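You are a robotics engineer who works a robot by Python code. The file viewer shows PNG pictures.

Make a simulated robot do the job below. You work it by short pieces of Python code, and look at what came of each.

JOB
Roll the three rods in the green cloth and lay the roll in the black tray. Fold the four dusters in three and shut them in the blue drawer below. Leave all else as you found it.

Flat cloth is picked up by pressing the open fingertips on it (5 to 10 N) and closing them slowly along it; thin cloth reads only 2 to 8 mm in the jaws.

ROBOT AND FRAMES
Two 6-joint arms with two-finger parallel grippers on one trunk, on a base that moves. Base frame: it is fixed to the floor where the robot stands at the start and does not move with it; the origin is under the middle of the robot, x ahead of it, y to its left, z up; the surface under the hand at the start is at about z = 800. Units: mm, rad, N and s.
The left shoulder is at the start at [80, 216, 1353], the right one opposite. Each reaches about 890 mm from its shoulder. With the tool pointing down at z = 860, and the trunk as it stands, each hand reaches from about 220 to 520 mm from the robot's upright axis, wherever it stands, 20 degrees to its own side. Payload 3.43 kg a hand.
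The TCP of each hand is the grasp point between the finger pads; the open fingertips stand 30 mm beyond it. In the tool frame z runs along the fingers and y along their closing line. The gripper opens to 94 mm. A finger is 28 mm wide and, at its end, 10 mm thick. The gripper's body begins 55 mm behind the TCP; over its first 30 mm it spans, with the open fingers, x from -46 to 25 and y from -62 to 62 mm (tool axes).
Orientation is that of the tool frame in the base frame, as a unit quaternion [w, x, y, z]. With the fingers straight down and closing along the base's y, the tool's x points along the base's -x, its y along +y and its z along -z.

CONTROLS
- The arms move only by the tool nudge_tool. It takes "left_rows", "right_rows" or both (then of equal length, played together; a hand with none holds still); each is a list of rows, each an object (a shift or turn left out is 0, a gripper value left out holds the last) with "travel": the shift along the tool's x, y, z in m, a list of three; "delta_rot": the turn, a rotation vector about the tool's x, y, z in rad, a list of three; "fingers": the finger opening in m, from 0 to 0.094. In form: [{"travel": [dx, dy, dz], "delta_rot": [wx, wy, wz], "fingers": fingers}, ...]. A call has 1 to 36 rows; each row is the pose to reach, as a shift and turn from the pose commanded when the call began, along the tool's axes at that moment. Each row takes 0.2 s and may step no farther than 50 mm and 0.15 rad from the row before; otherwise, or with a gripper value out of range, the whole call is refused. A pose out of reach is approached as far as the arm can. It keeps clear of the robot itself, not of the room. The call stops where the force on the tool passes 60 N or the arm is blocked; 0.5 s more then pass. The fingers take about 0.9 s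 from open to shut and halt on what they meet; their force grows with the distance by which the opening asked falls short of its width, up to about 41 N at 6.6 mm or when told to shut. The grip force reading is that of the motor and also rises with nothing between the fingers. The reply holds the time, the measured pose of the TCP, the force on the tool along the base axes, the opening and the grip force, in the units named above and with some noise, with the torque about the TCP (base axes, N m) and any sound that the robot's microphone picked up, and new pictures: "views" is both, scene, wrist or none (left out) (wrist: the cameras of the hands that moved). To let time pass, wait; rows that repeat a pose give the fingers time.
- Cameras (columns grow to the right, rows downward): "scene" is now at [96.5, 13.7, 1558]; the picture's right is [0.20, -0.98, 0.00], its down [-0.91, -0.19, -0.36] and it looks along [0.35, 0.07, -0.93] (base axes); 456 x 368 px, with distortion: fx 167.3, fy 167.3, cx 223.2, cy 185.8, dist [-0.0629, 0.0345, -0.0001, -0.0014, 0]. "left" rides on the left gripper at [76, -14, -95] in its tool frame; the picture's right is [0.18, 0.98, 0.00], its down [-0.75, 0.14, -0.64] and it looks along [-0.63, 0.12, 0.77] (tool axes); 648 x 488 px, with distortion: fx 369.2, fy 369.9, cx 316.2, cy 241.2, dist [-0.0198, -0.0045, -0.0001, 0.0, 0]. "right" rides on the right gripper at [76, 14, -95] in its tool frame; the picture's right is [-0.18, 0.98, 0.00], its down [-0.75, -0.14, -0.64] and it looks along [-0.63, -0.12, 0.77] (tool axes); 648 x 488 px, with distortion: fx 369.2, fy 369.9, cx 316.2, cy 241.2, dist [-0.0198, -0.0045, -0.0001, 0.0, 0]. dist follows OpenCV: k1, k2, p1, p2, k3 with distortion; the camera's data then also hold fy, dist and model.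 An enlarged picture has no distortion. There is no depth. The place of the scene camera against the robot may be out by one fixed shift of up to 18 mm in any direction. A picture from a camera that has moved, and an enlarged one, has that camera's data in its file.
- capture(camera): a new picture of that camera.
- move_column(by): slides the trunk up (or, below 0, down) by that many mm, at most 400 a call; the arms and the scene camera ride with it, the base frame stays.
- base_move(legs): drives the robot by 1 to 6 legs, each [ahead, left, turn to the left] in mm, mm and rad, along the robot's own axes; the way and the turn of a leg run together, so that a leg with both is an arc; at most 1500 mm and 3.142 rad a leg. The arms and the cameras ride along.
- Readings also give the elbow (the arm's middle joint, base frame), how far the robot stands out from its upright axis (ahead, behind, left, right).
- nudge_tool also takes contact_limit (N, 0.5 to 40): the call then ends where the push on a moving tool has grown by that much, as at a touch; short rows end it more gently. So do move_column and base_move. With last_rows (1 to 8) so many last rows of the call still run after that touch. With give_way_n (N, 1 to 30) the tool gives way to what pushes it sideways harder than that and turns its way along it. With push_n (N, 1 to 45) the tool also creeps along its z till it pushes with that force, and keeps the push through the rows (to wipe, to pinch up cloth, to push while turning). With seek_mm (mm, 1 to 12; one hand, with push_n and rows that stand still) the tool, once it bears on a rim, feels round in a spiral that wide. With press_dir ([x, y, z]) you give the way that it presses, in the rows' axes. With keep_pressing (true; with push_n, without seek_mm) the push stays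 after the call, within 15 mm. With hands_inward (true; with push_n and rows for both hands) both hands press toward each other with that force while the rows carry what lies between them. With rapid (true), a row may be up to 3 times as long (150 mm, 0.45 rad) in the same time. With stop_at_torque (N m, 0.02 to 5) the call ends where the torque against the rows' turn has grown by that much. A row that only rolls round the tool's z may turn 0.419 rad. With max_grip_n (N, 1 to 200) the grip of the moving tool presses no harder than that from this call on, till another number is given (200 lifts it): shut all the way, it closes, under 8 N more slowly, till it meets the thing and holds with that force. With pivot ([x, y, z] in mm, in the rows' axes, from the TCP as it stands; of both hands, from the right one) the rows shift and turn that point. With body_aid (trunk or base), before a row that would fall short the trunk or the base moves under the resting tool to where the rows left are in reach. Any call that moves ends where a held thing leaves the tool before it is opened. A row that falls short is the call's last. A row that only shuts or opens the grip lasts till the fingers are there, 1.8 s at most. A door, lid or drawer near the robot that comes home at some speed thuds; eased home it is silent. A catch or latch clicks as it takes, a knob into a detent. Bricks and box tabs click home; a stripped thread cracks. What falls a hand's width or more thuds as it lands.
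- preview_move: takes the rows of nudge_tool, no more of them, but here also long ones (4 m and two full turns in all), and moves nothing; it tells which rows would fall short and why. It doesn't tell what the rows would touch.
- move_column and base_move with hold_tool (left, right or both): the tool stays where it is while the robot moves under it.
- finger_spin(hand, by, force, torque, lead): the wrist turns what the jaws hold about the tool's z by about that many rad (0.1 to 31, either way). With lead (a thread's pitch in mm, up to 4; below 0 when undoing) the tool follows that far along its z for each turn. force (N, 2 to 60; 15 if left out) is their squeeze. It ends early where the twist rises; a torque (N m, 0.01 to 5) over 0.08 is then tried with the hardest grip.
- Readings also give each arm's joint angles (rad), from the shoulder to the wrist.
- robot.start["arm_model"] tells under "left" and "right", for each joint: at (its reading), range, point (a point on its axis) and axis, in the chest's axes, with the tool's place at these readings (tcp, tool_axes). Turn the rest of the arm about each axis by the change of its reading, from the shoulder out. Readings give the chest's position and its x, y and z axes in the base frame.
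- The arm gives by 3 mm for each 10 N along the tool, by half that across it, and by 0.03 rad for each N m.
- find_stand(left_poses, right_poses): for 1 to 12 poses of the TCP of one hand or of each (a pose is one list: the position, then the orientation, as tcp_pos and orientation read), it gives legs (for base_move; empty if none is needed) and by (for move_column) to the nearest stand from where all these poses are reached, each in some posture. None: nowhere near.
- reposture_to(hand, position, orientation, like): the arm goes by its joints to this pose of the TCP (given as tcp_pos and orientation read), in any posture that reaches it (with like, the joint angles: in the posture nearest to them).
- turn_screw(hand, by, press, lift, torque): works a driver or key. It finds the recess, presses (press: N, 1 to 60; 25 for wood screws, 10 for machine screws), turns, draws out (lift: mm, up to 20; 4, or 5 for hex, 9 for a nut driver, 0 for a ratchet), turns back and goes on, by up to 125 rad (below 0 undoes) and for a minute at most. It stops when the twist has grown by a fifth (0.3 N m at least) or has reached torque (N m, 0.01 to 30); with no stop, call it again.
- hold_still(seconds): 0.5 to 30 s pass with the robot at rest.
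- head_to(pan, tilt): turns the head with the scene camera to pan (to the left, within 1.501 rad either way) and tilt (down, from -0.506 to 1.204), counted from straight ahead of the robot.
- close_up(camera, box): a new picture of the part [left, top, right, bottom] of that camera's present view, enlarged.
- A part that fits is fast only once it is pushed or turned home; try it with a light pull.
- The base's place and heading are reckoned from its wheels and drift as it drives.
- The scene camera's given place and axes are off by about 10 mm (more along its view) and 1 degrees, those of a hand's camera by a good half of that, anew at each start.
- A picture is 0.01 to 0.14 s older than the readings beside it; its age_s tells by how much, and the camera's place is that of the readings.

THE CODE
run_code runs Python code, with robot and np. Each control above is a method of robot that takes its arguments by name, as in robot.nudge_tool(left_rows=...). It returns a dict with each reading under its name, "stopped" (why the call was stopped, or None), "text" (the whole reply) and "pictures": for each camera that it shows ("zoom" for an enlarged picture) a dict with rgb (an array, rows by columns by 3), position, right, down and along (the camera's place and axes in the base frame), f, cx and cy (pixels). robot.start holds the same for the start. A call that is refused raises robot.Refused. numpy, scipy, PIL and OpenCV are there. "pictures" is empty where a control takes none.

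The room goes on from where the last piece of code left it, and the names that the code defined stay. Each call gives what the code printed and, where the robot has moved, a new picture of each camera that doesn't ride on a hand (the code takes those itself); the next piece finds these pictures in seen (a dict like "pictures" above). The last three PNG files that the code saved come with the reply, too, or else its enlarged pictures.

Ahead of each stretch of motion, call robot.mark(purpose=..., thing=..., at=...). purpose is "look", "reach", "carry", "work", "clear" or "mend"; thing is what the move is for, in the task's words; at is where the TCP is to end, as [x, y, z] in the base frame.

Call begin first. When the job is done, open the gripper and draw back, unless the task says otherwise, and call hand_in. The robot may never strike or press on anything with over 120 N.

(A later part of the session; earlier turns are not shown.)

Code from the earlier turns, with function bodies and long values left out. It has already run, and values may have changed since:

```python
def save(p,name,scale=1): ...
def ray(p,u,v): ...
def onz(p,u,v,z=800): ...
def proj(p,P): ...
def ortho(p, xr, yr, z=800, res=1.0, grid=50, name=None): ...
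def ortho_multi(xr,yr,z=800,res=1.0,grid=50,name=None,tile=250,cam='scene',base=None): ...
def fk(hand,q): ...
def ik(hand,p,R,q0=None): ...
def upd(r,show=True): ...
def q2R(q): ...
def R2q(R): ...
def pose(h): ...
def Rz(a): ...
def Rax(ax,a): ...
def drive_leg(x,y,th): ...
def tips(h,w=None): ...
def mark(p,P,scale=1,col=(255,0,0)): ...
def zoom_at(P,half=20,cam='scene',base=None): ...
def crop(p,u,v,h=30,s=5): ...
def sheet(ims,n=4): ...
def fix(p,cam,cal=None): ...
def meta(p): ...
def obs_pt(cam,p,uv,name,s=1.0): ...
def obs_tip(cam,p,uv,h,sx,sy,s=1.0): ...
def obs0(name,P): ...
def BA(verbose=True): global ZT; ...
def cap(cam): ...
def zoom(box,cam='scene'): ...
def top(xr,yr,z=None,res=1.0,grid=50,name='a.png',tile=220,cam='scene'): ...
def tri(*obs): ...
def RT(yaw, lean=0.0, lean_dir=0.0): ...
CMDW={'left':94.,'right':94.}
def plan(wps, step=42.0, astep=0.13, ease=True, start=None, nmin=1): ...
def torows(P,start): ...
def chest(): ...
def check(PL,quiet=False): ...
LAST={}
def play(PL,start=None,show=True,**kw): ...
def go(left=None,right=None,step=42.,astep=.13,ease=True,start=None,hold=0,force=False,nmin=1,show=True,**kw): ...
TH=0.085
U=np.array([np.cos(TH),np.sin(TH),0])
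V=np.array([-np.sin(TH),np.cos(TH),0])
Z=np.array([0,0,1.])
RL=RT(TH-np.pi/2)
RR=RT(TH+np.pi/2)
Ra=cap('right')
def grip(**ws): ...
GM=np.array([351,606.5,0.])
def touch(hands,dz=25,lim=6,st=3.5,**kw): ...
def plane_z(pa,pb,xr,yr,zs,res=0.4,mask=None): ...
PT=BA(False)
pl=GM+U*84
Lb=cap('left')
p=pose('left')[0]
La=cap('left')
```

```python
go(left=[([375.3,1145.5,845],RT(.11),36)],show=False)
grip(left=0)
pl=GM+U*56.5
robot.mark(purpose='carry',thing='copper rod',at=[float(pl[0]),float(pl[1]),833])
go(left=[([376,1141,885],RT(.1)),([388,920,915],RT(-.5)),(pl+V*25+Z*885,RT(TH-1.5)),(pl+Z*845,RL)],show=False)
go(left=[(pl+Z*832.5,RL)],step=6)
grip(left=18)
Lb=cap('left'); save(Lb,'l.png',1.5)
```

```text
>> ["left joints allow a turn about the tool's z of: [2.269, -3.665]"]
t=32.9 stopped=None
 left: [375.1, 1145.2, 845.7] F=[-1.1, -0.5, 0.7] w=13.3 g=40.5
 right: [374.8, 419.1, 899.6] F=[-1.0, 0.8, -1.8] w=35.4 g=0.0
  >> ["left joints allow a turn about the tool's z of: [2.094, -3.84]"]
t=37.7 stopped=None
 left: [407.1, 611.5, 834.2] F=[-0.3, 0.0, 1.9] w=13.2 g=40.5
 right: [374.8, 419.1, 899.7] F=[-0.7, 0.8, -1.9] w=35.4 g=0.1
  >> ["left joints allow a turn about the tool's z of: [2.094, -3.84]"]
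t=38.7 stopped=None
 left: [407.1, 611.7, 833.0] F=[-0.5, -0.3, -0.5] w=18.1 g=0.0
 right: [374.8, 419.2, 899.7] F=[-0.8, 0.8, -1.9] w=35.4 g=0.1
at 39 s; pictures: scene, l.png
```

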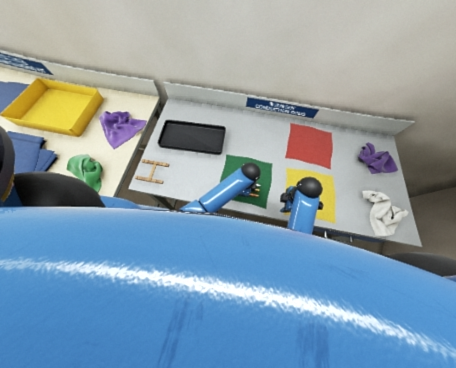

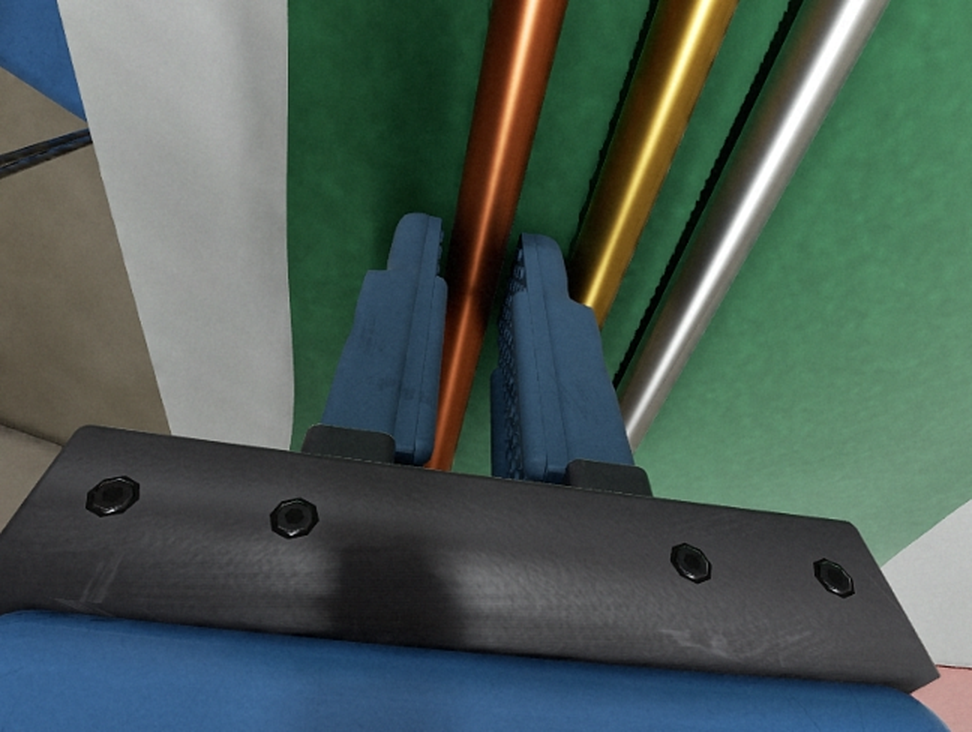

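```python
robot.mark(purpose='work',thing='three rods',at=[435,614,836])
c=GM+U*84
p=pose('left')[0]
go(left=[(p+Z*22,RL,18),(c-U*14+Z*868,RL,50),(c+Z*865,RL,86)],step=14,show=False)
go(left=[(c+Z*836,RL,86)],step=20,show=False)
Lb=cap('left')
PL={'left':[(c+Z*836,RL,w) for w in np.r_[np.linspace(78,43,8),43]]}
play(PL)
Lc=cap('left'); save(np.hstack([Lb['rgb'],Lc['rgb']]),'l.png')
```

```text
>> ["left joints allow a turn about the tool's z of: [2.094, -3.84]"]
  >> ["left joints allow a turn about the tool's z of: [2.094, -3.84]"]
t=43.5 stopped=None
 left: [434.2, 613.1, 836.0] F=[-0.7, 0.4, -0.5] w=43.1 g=0.0
 right: [374.9, 419.1, 899.6] F=[-0.7, 0.8, -1.8] w=35.4 g=0.1
  >> ["left joints allow a turn about the tool's z of: [2.094, -3.84]"]
at 44 s; pictures: scene, l.png
```

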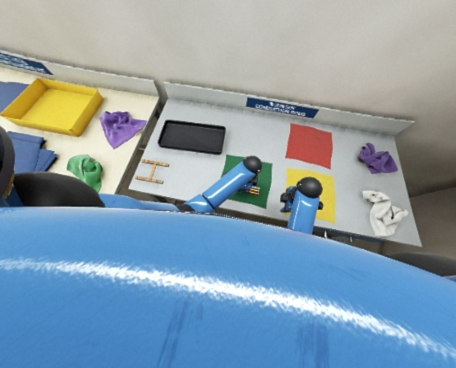

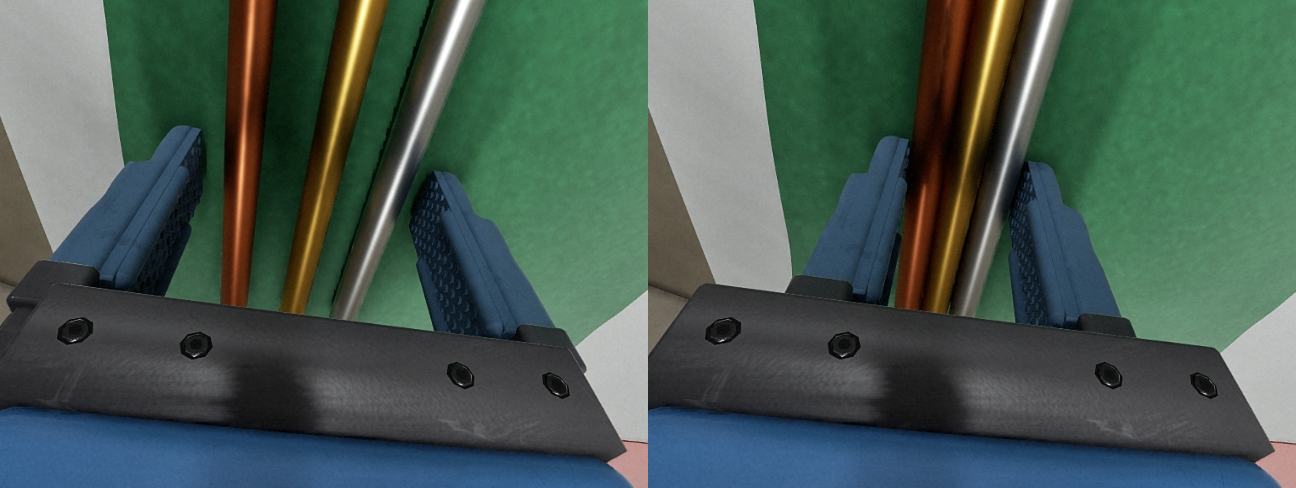

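```python
def play(PL,start=None,show=True,**kw):
    n=len(next(iter(PL.values()))); st={h:(start or {}).get(h,pose(h)) for h in PL}
    nc=int(np.ceil(n/36)); edges=np.linspace(0,n,nc+1).astype(int)
    for a,b in zip(edges[:-1],edges[1:]):
        r=robot.nudge_tool(**{h+'_rows':torows(P[a:b],st[h]) for h,P in PL.items()},**kw); upd(r,False)
        for h,P in PL.items(): st[h]=P[b-1][:2]; CMDW[h]=P[b-1][2]; LAST[h]=P[b-1][:2]
        if r['stopped']: break
    if show: upd(r)
    ex=[l for l in r['text'].split('\n') if not l.startswith(('t:','left_','right_','trunk travel','robot x','stands out','chest ','head pan','left joints allow','right joints allow'))]
    if ex: print('  >>',ex)
    return r
robot.mark(purpose='reach',thing='near edge of the green cloth',at=[353,706,832])
eL=np.array([344,704,0.]); eR=np.array([361,512,0.])
p=pose('left')[0]
go(left=[(p+Z*8,RL,50),(p+Z*35+V*8,RL,50),(eL+U*18-V*10+Z*868,RL,36),(eL+U*10+Z*846,RL,36)],
   right=[([374,430,897],RR,36),([373,455,890],RR,36),(eR+U*10-V*10+Z*868,RR,36),(eR+U*10+Z*846,RR,36)],step=30)
def both(name='l.png',s=1):
    global Lp,Rp
    Lp=cap('left'); Rp=cap('right'); save(np.hstack([Lp['rgb'],Rp['rgb']]),name,s)
both()
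a=ortho(Lp,(300,460),(600,780),z=802,res=0.3,grid=10); b=ortho(Rp,(300,460),(440,620),z=802,res=0.3,grid=10); save(np.hstack([a,b]),'b.png')
top((300,660),(440,800),z=802,res=0.5,grid=20,name='a.png');
```

```text
t=45.4 stopped=None
 left: [354.3, 704.9, 845.4] F=[-0.7, 0.4, 0.8] w=35.8 g=0.0
 right: [370.3, 513.1, 845.5] F=[-0.4, 0.6, -0.1] w=35.4 g=0.1
at 45 s; pictures: scene, l.png, b.png, a.png
```

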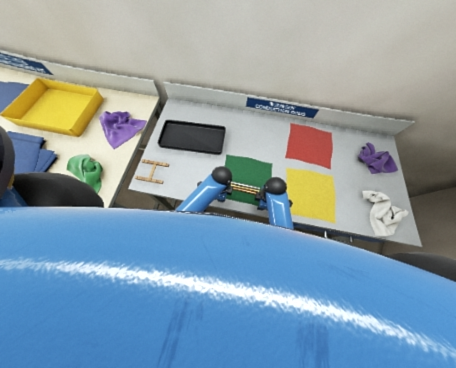

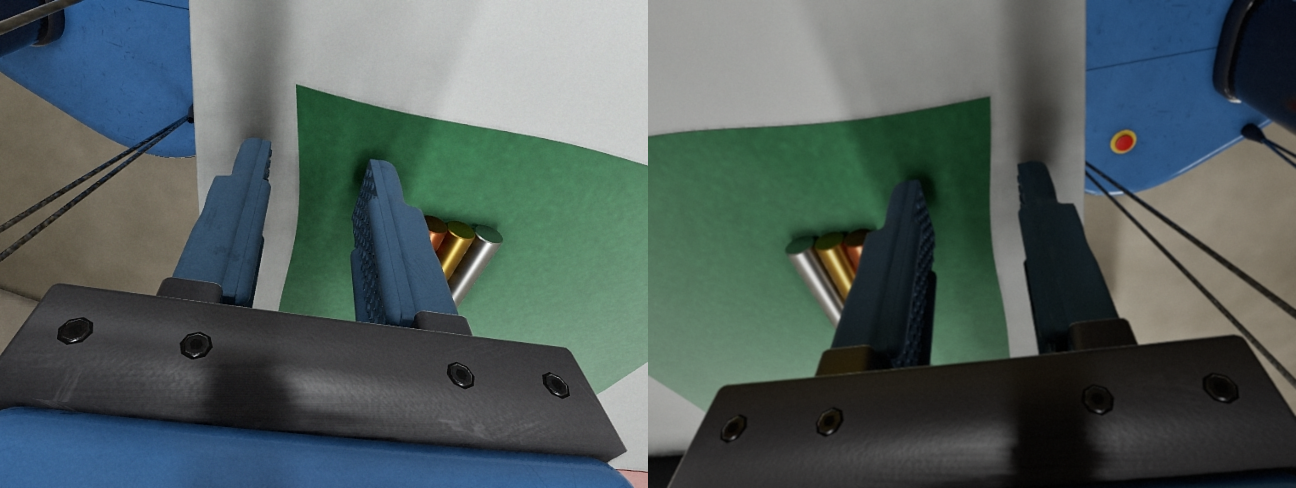

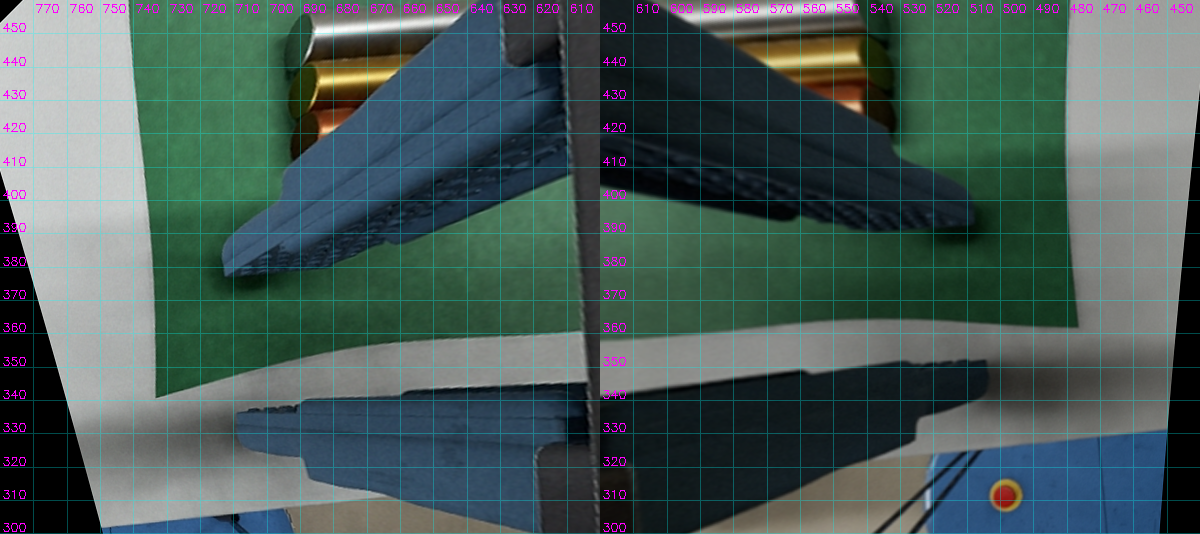

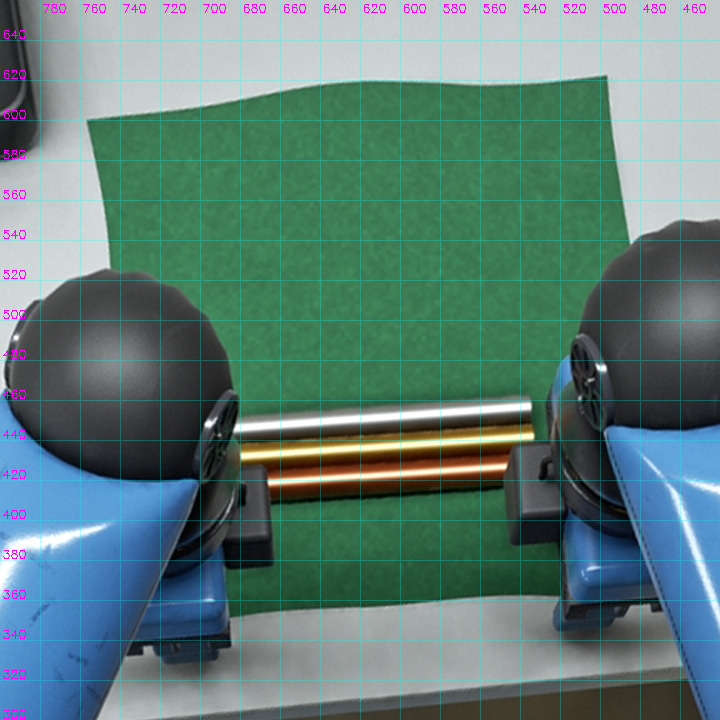

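```python
eL=np.array([349,704.5,0.]); eR=np.array([363.5,512.5,0.])
RLt=RT(TH-np.pi/2,.04,TH); RRt=RT(TH+np.pi/2,.04,TH)
go(left=[(eL+U*11+Z*832,RLt,36)],right=[(eR+U*11+Z*832,RRt,36)],step=8)
def pinch(dirs,w0,push=7,n=8,pre=3,shift=0.5,wend=0,**kw):
    PL={}
    for h,d in dirs.items():
        p,R=pose(h); ws=np.r_[[w0]*pre,np.linspace(w0,wend,n+1)[1:],wend,wend]
        PL[h]=[(p+np.array(d)*(w0-max(w,3))*shift,R,w) for w in ws]
    return play(PL,push_n=push,**kw)
robot.mark(purpose='work',thing='near edge of the green cloth',at=[377,706,831])
r=pinch(dict(left=U,right=U),36)
both(s=1)
```

```text
t=46.4 stopped=None
 left: [359.1, 705.8, 832.0] F=[-0.2, -0.4, 0.4] w=35.8 g=0.0
 right: [375.1, 513.4, 832.4] F=[-0.6, 1.1, 0.3] w=35.4 g=0.1
t=54.1 stopped=None
 left: [375.6, 706.3, 832.0] F=[-1.4, -2.0, 6.0] w=2.6 g=10.8
 right: [391.7, 515.5, 830.9] F=[-2.4, 3.3, 5.2] w=2.4 g=9.3
at 54 s; pictures: scene, l.png
```

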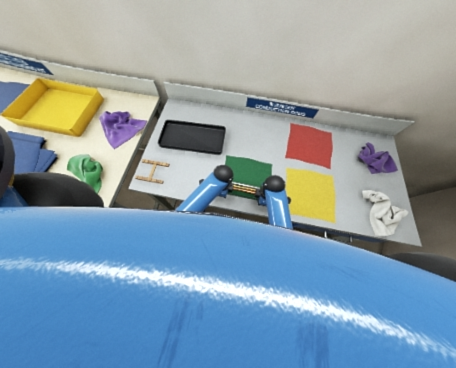

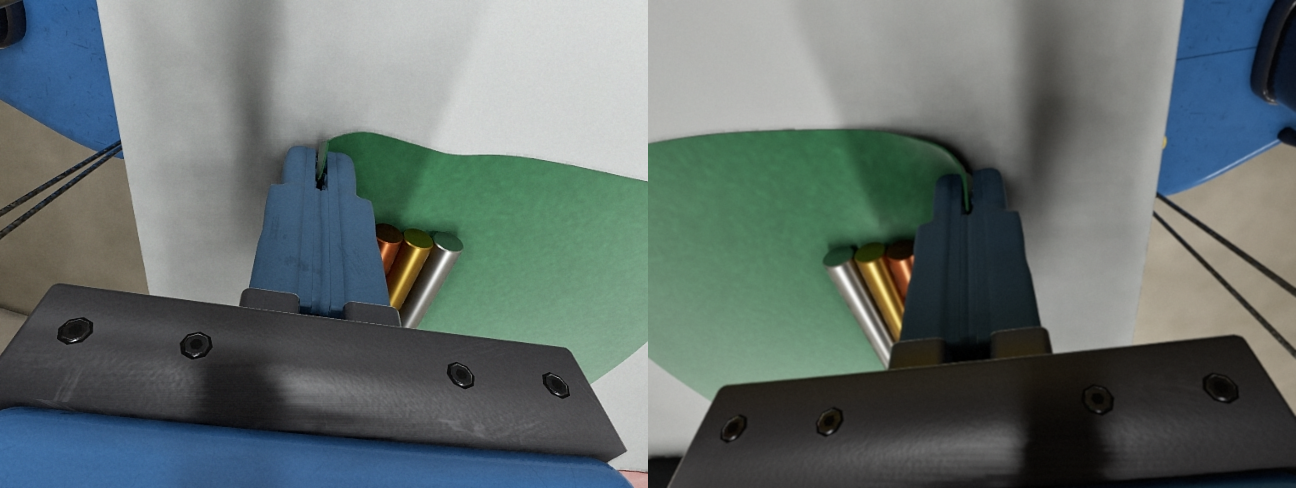

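```python
def TP(tip,R,w=None): return (np.array(tip,float)-R[:,2]*30,R,w)
def tip(h): p,R=pose(h); return p+R[:,2]*30
YAW=dict(left=TH-np.pi/2,right=TH+np.pi/2)
nr={'left':np.array([412.5,709.4,802]),'right':np.array([429,518.7,802])}
arc=[(-33,12,.0),(-24,24,-.05),(-8,31,-.12),(6,27,-.2),(13,21,-.25)]
W={h:[TP(nr[h]+U*u+Z*z,RT(YAW[h],l,TH),0) for u,z,l in arc] for h in nr}
robot.mark(purpose='work',thing='green cloth over the rods',at=[433,711,852])
go(**W,step=12)
both(s=1)
top((300,660),(440,800),z=810,res=0.5,grid=20,name='a.png');
```

```text
t=56.3 stopped=None
 left: [433.2, 711.3, 847.9] F=[-0.2, -1.9, 0.3] w=2.2 g=9.6
 right: [449.1, 519.9, 849.2] F=[-0.1, 3.8, -1.3] w=2.3 g=8.7
at 57 s; pictures: scene, l.png, a.png
```

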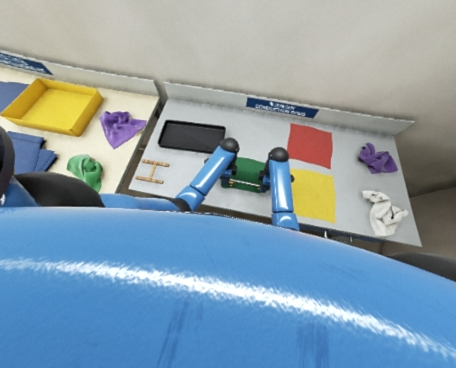

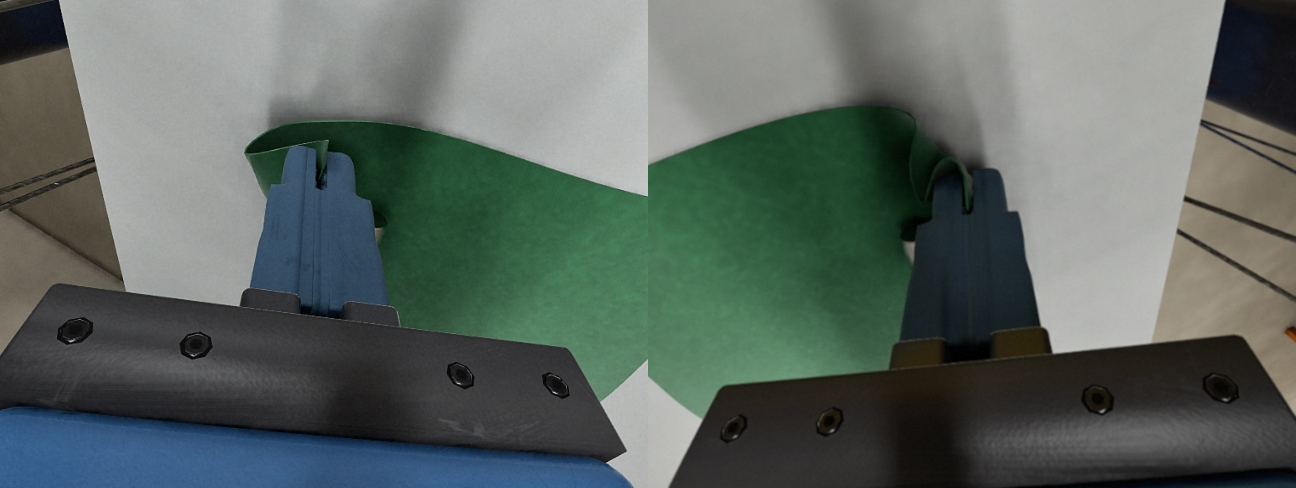

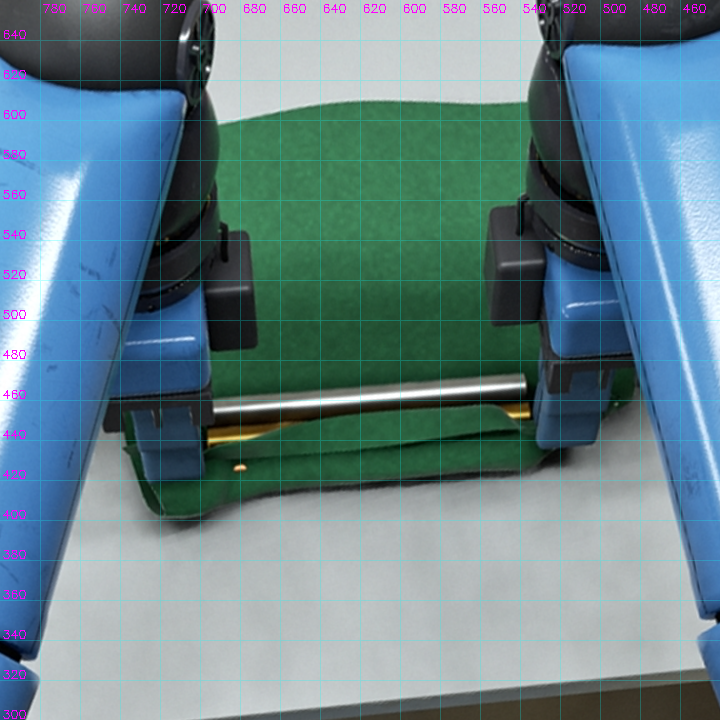

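```python
def bright(im,g=0.65): return np.clip(255*(im/255.)**g,0,255).astype(np.uint8)
a=zoom([200,80,460,280],'left'); b=zoom([170,70,430,270],'right')
save(bright(np.hstack([a['rgb'][:480],b['rgb'][:480]])),'l.png')
z=zoom_at([430,612,815],30); save(bright(z['rgb']),'a.png',2.5)
```

```text
at 57 s; pictures: l.png, a.png
```

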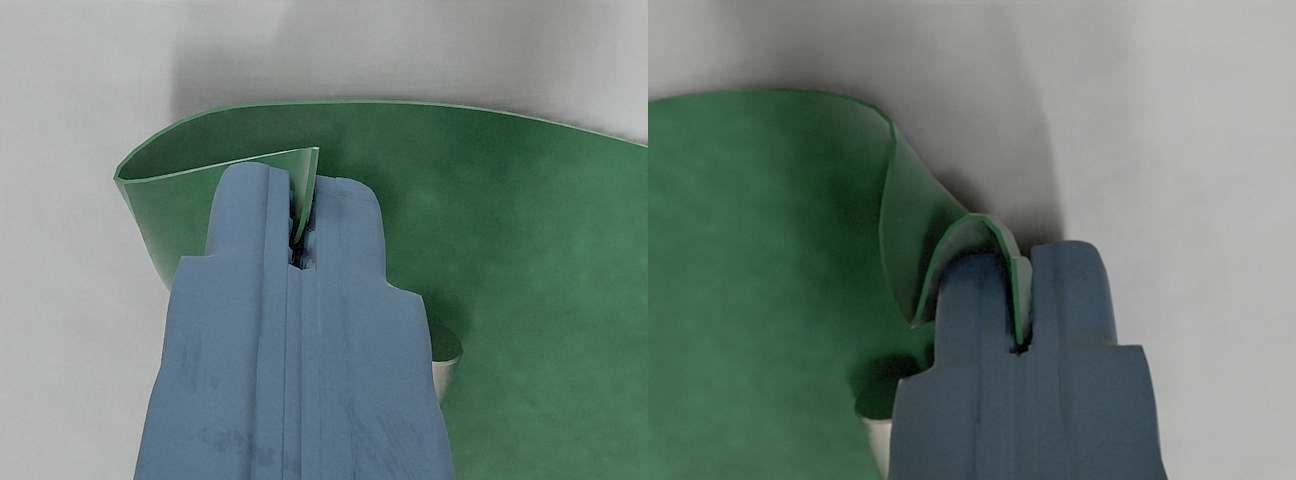

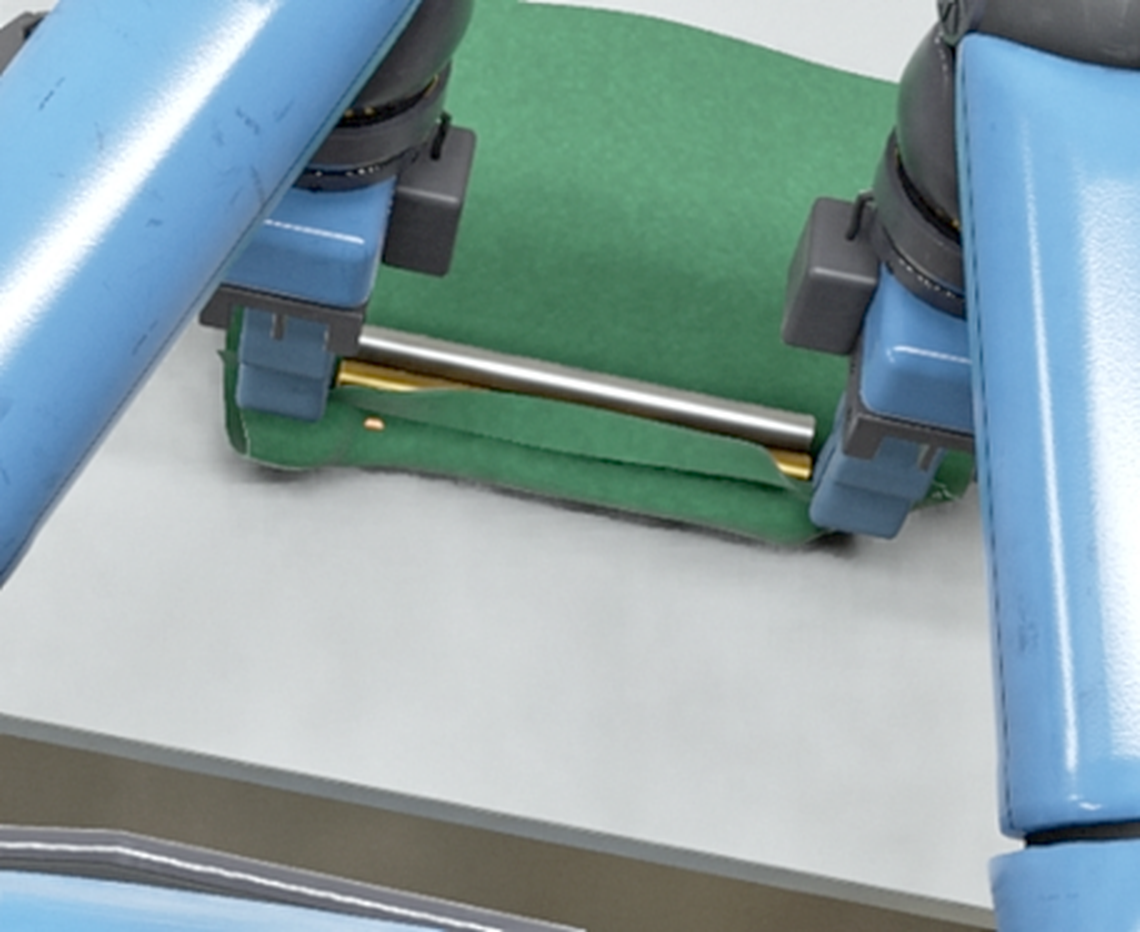

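```python
nr={h:tip(h)*[1,1,0]+Z*802 for h in('left','right')}
arc=[(0,34,-.25),(8,41,-.25),(20,35,-.28),(31,23,-.3)]
W={h:[TP(nr[h]+U*u+Z*z,RT(YAW[h],l,TH),0) for u,z,l in arc] for h in nr}
robot.mark(purpose='work',thing='green cloth over the rods',at=[465,713,853])
go(**W,step=11)
def look(P=None,half=30,s=2.2):
    global Lp,Rp
    Lp=cap('left'); Rp=cap('right'); save(bright(np.hstack([Lp['rgb'],Rp['rgb']]),.8),'l.png')
    if P is not None: z=zoom_at(P,half); save(bright(z['rgb'],.8),'a.png',s)
look([450,612,815])
```

```text
t=58.6 stopped=None
 left: [465.9, 714.2, 853.8] F=[-1.2, -2.5, 0.2] w=2.2 g=9.7
 right: [481.2, 522.5, 853.2] F=[-1.6, 3.4, -0.3] w=2.2 g=8.2
at 59 s; pictures: scene, l.png, a.png
```

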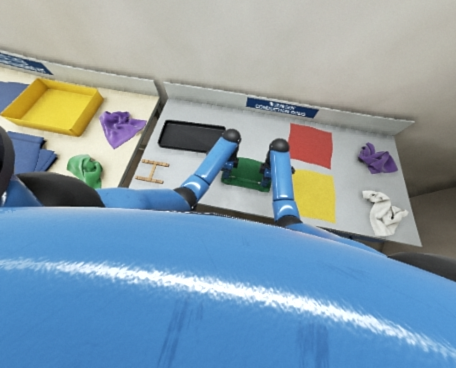

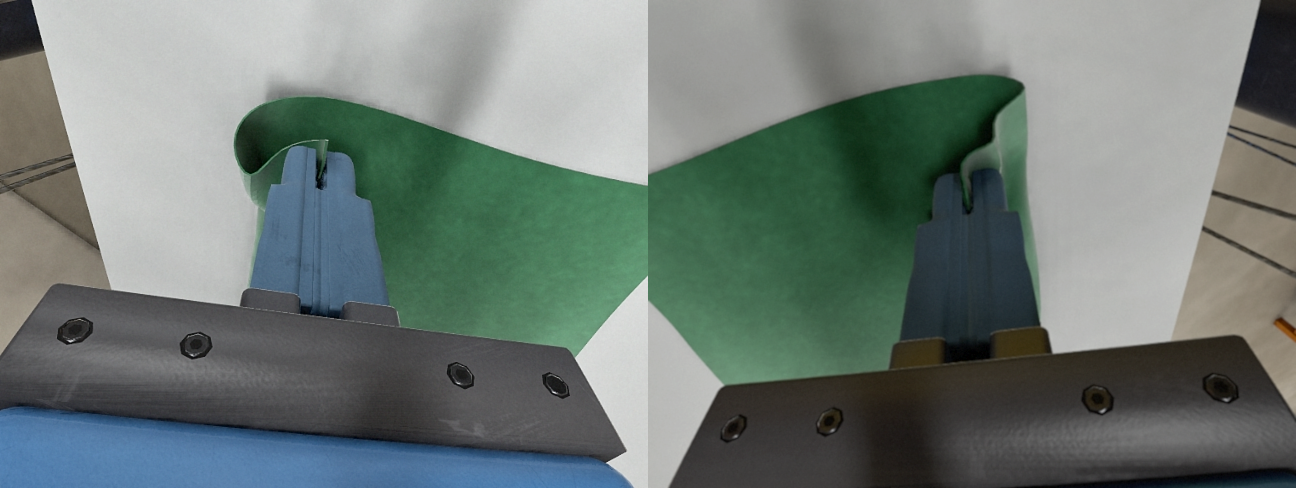

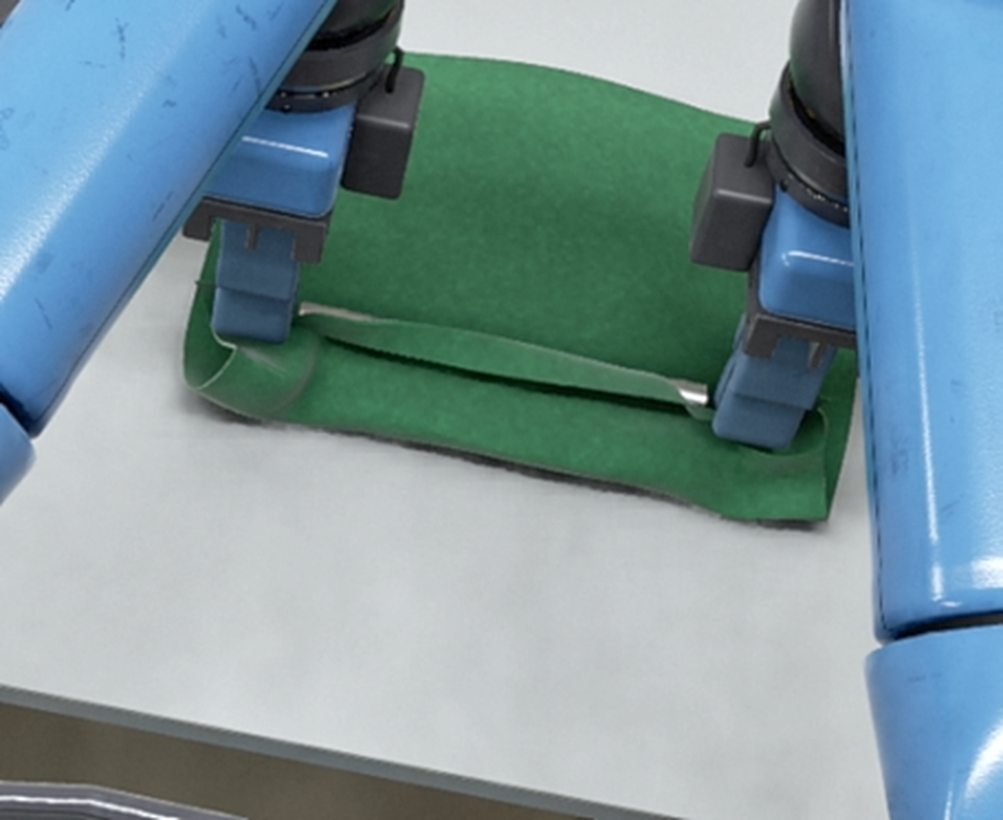

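```python
top((360,660),(440,800),z=812,res=0.4,grid=20,name='a.png');
print(tip('left'),tip('right'))
a=ortho(Lp,(380,660),(560,800),z=802,res=0.45,grid=20); b=ortho(Rp,(380,660),(440,680),z=802,res=0.45,grid=20); save(bright(np.hstack([a,b])),'b.png')
```

```text
[457.03337406 713.40571322 825.15122947] [472.50043051 521.70674259 824.50003078]
at 59 s; pictures: a.png, b.png
```

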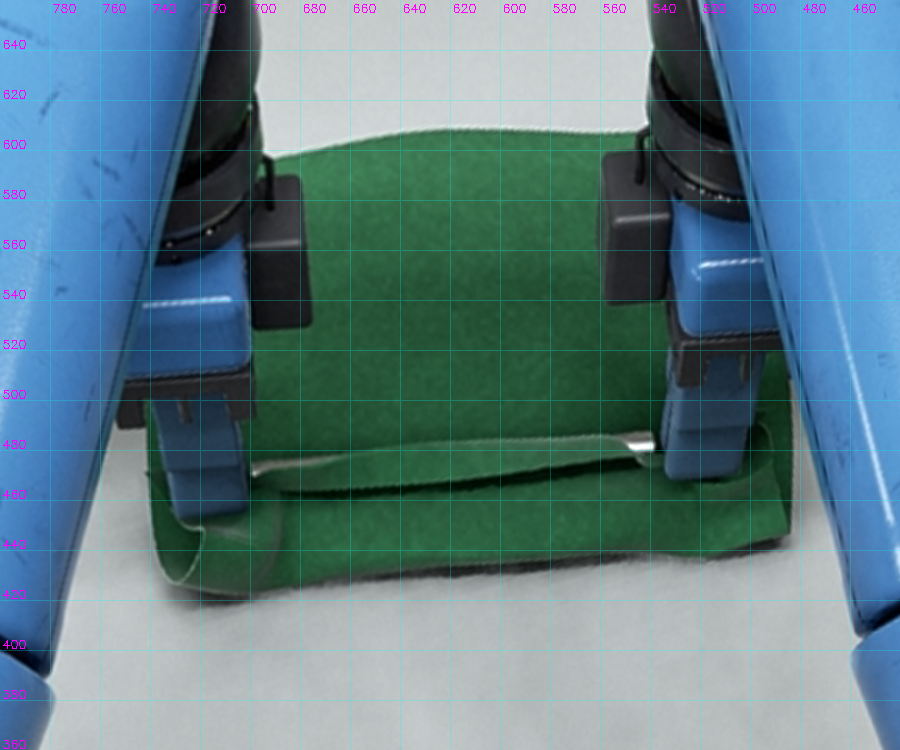

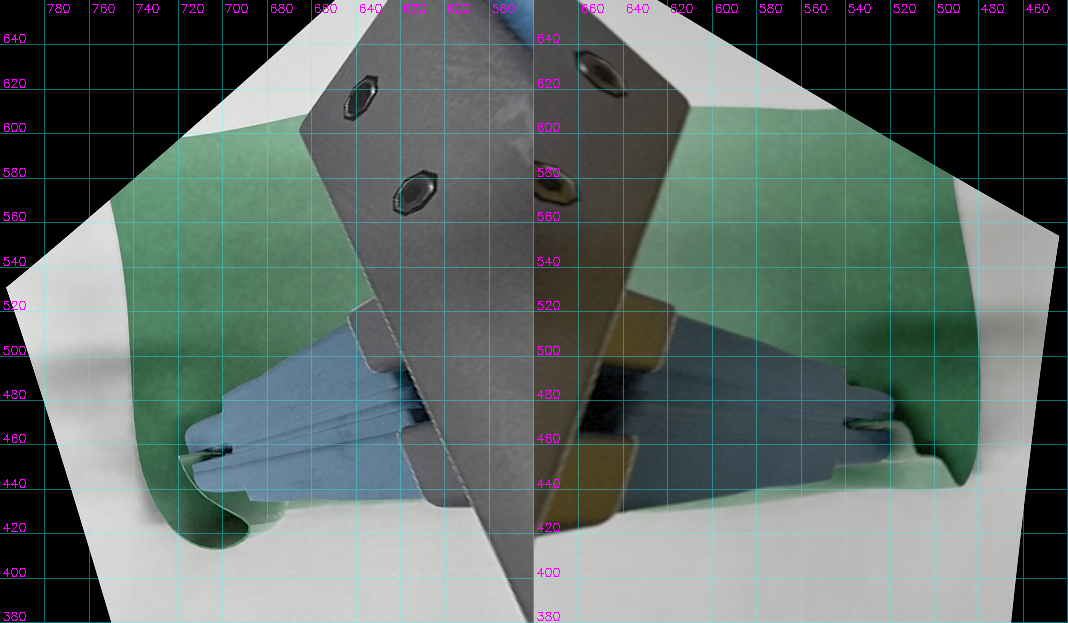

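```python
t0={h:tip(h) for h in('left','right')}
W={h:[TP(t0[h]+U*8,RT(YAW[h],-.3,TH),0)] for h in t0}
PL=plan(W,step=8)
for h in PL:
    R=RT(YAW[h],-.3,TH)
    PL[h]+=[TP(t0[h]+U*u+Z*z,R,w) for u,z,w in[(9,1,14),(12,2,28),(18,3,40),(28,3,40),(40,2,40),(52,1,40),(64,4,40),(72,14,40)]]
robot.mark(purpose='work',thing='green cloth over the rods',at=[535,720,868])
print(check(PL)); play(PL)
look([470,612,815])
```

```text
True
t=61.3 stopped=None
 left: [537.5, 720.7, 867.5] F=[0.2, 0.2, -0.5] w=40.3 g=0.2
 right: [554.1, 527.8, 866.8] F=[-1.3, 1.9, -0.9] w=39.8 g=0.1
at 61 s; pictures: scene, l.png, a.png
```

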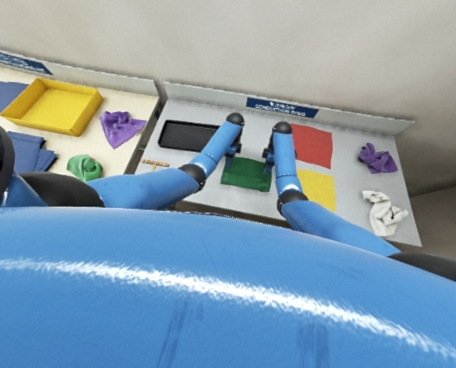

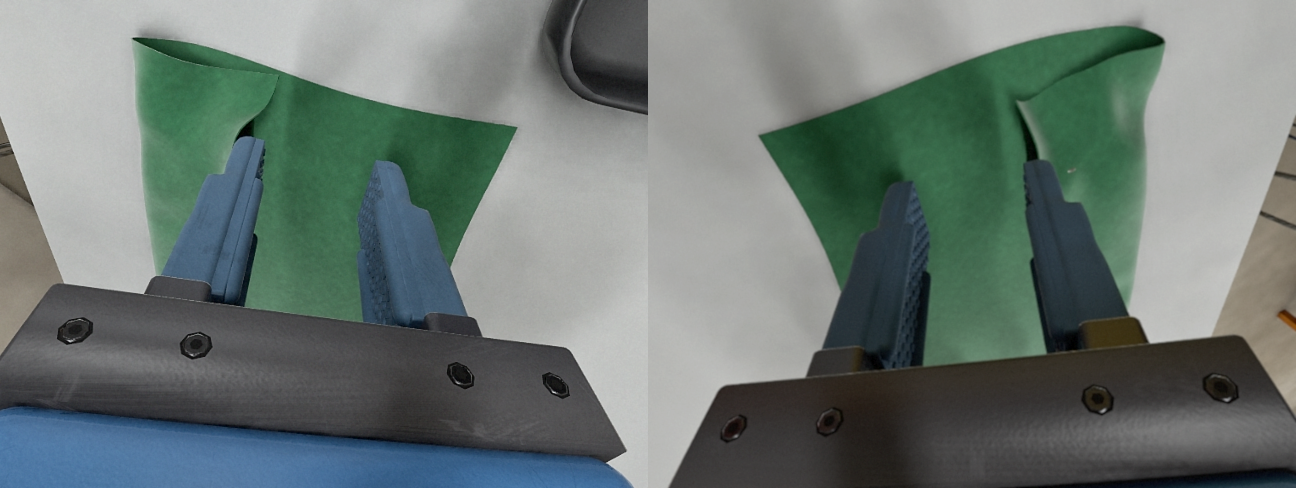

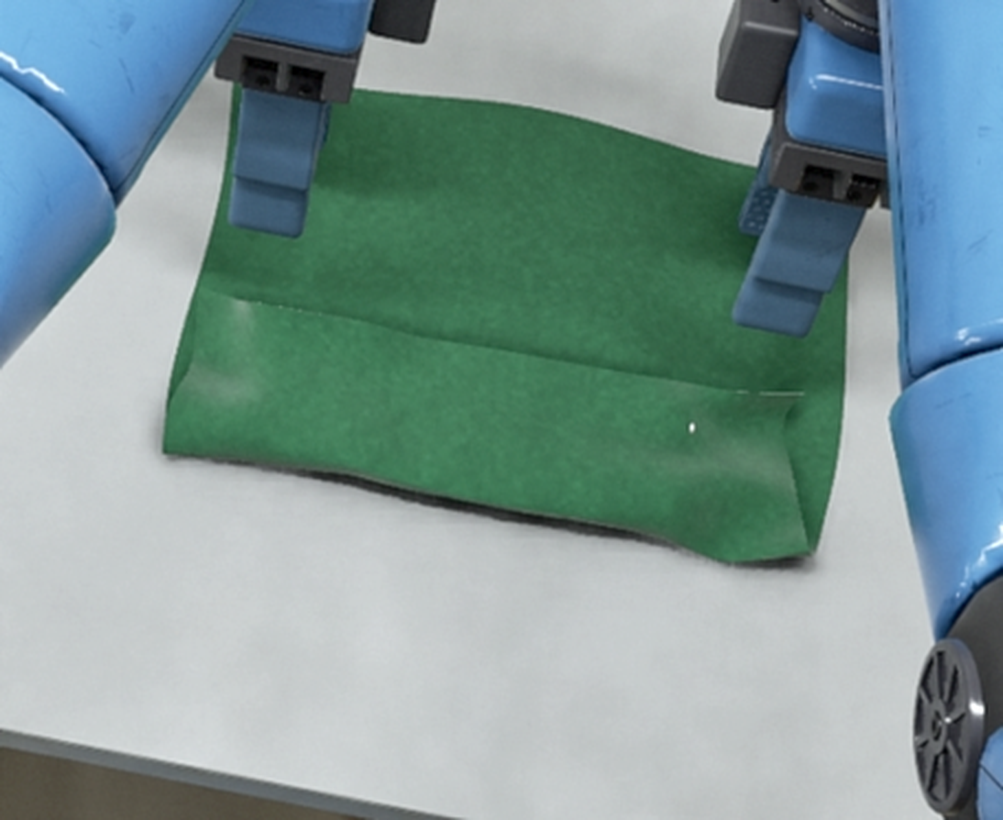

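```python
top((360,660),(440,800),z=802,res=0.4,grid=20,name='a.png');
a=ortho(Lp,(380,660),(560,800),z=802,res=0.45,grid=20); b=ortho(Rp,(380,660),(440,680),z=802,res=0.45,grid=20); save(bright(np.hstack([a,b])),'b.png')
a=ortho(Lp,(380,660),(560,800),z=817,res=0.45,grid=20); b=ortho(Rp,(380,660),(440,680),z=817,res=0.45,grid=20); save(bright(np.hstack([a,b])),'c.png')
```

```text
at 61 s; pictures: a.png, b.png, c.png
```

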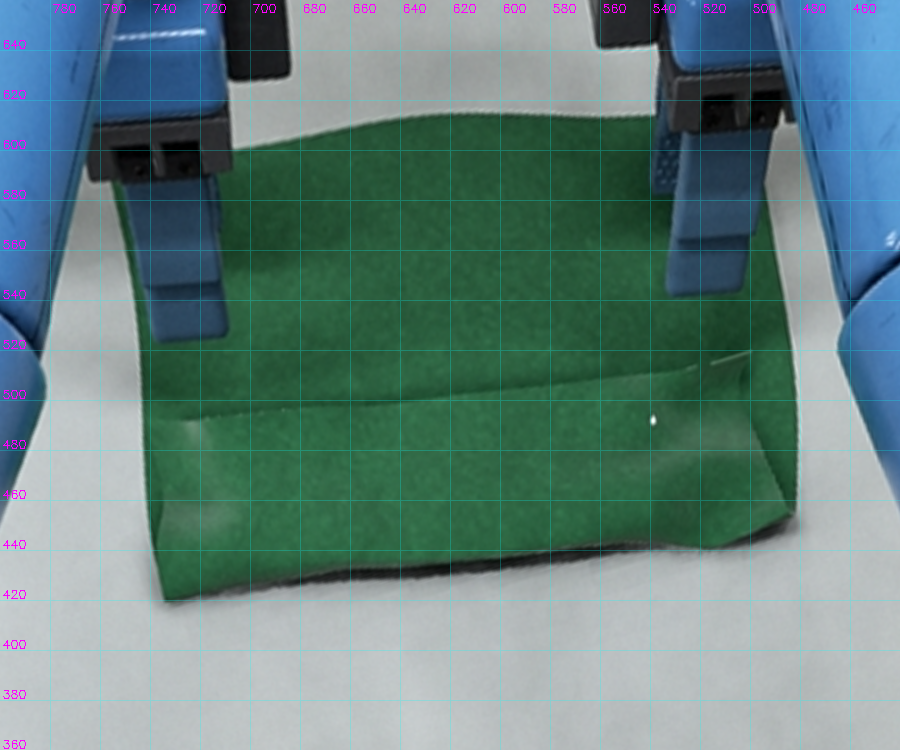

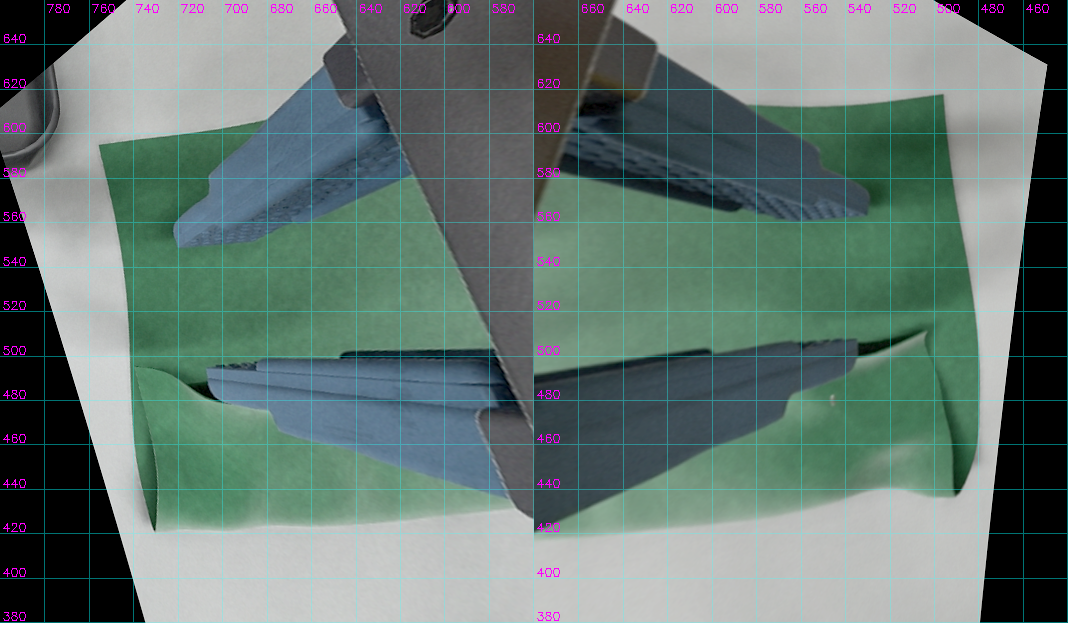

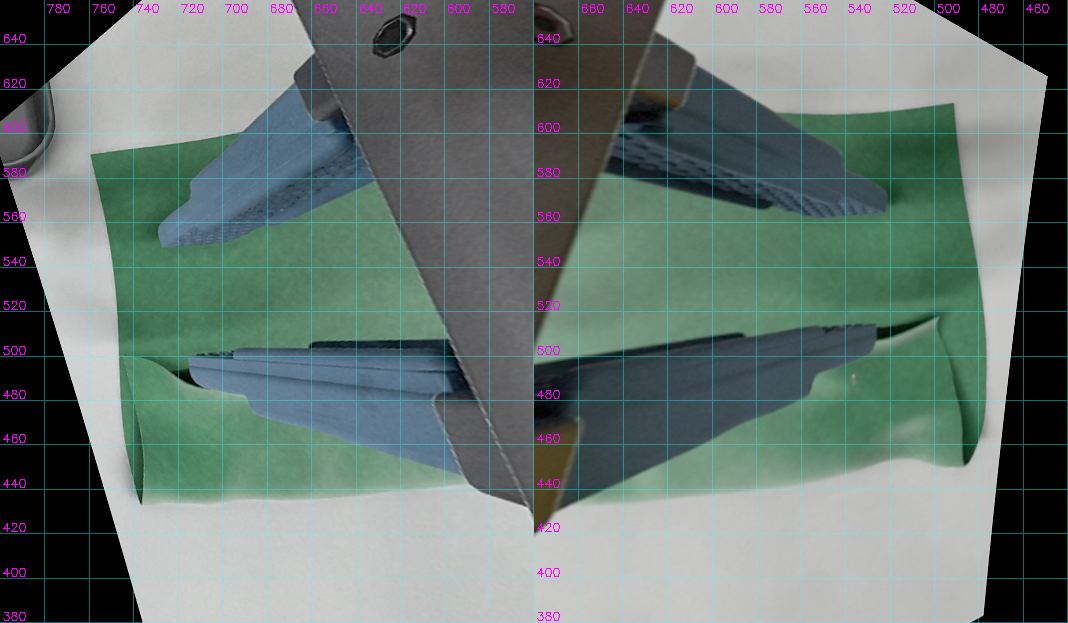

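```python
eL=np.array([599.5,718,0.]); eR=np.array([613,530,0.])
robot.mark(purpose='reach',thing='far edge of the green cloth',at=[589,717,832])
RLt=RT(YAW['left'],-.04,TH); RRt=RT(YAW['right'],-.04,TH)
go(left=[(eL-U*15+Z*855,RLt,36),(eL-U*11+Z*832,RLt,36)],right=[(eR-U*15+Z*855,RRt,36),(eR-U*11+Z*832,RRt,36)],step=20)
look()
a=np.hstack([Lp['rgb'],Rp['rgb']])
robot.mark(purpose='work',thing='far edge of the green cloth',at=[572,716,831])
r=pinch(dict(left=-U,right=-U),36,n=6,pre=2)
look([520,612,815]); save(a,'b.png')
```

```text
t=62.7 stopped=None
 left: [589.0, 716.7, 832.2] F=[0.0, 0.4, -0.5] w=37.3 g=0.1
 right: [601.6, 529.2, 831.3] F=[-1.2, 1.2, -1.5] w=36.9 g=0.1
t=64.8 stopped=None
 left: [572.6, 714.2, 831.7] F=[0.5, -3.5, 7.7] w=2.2 g=14.7
 right: [585.4, 529.0, 830.7] F=[0.0, 4.4, 7.2] w=2.0 g=41.4
at 65 s; pictures: scene, l.png, a.png, b.png
```

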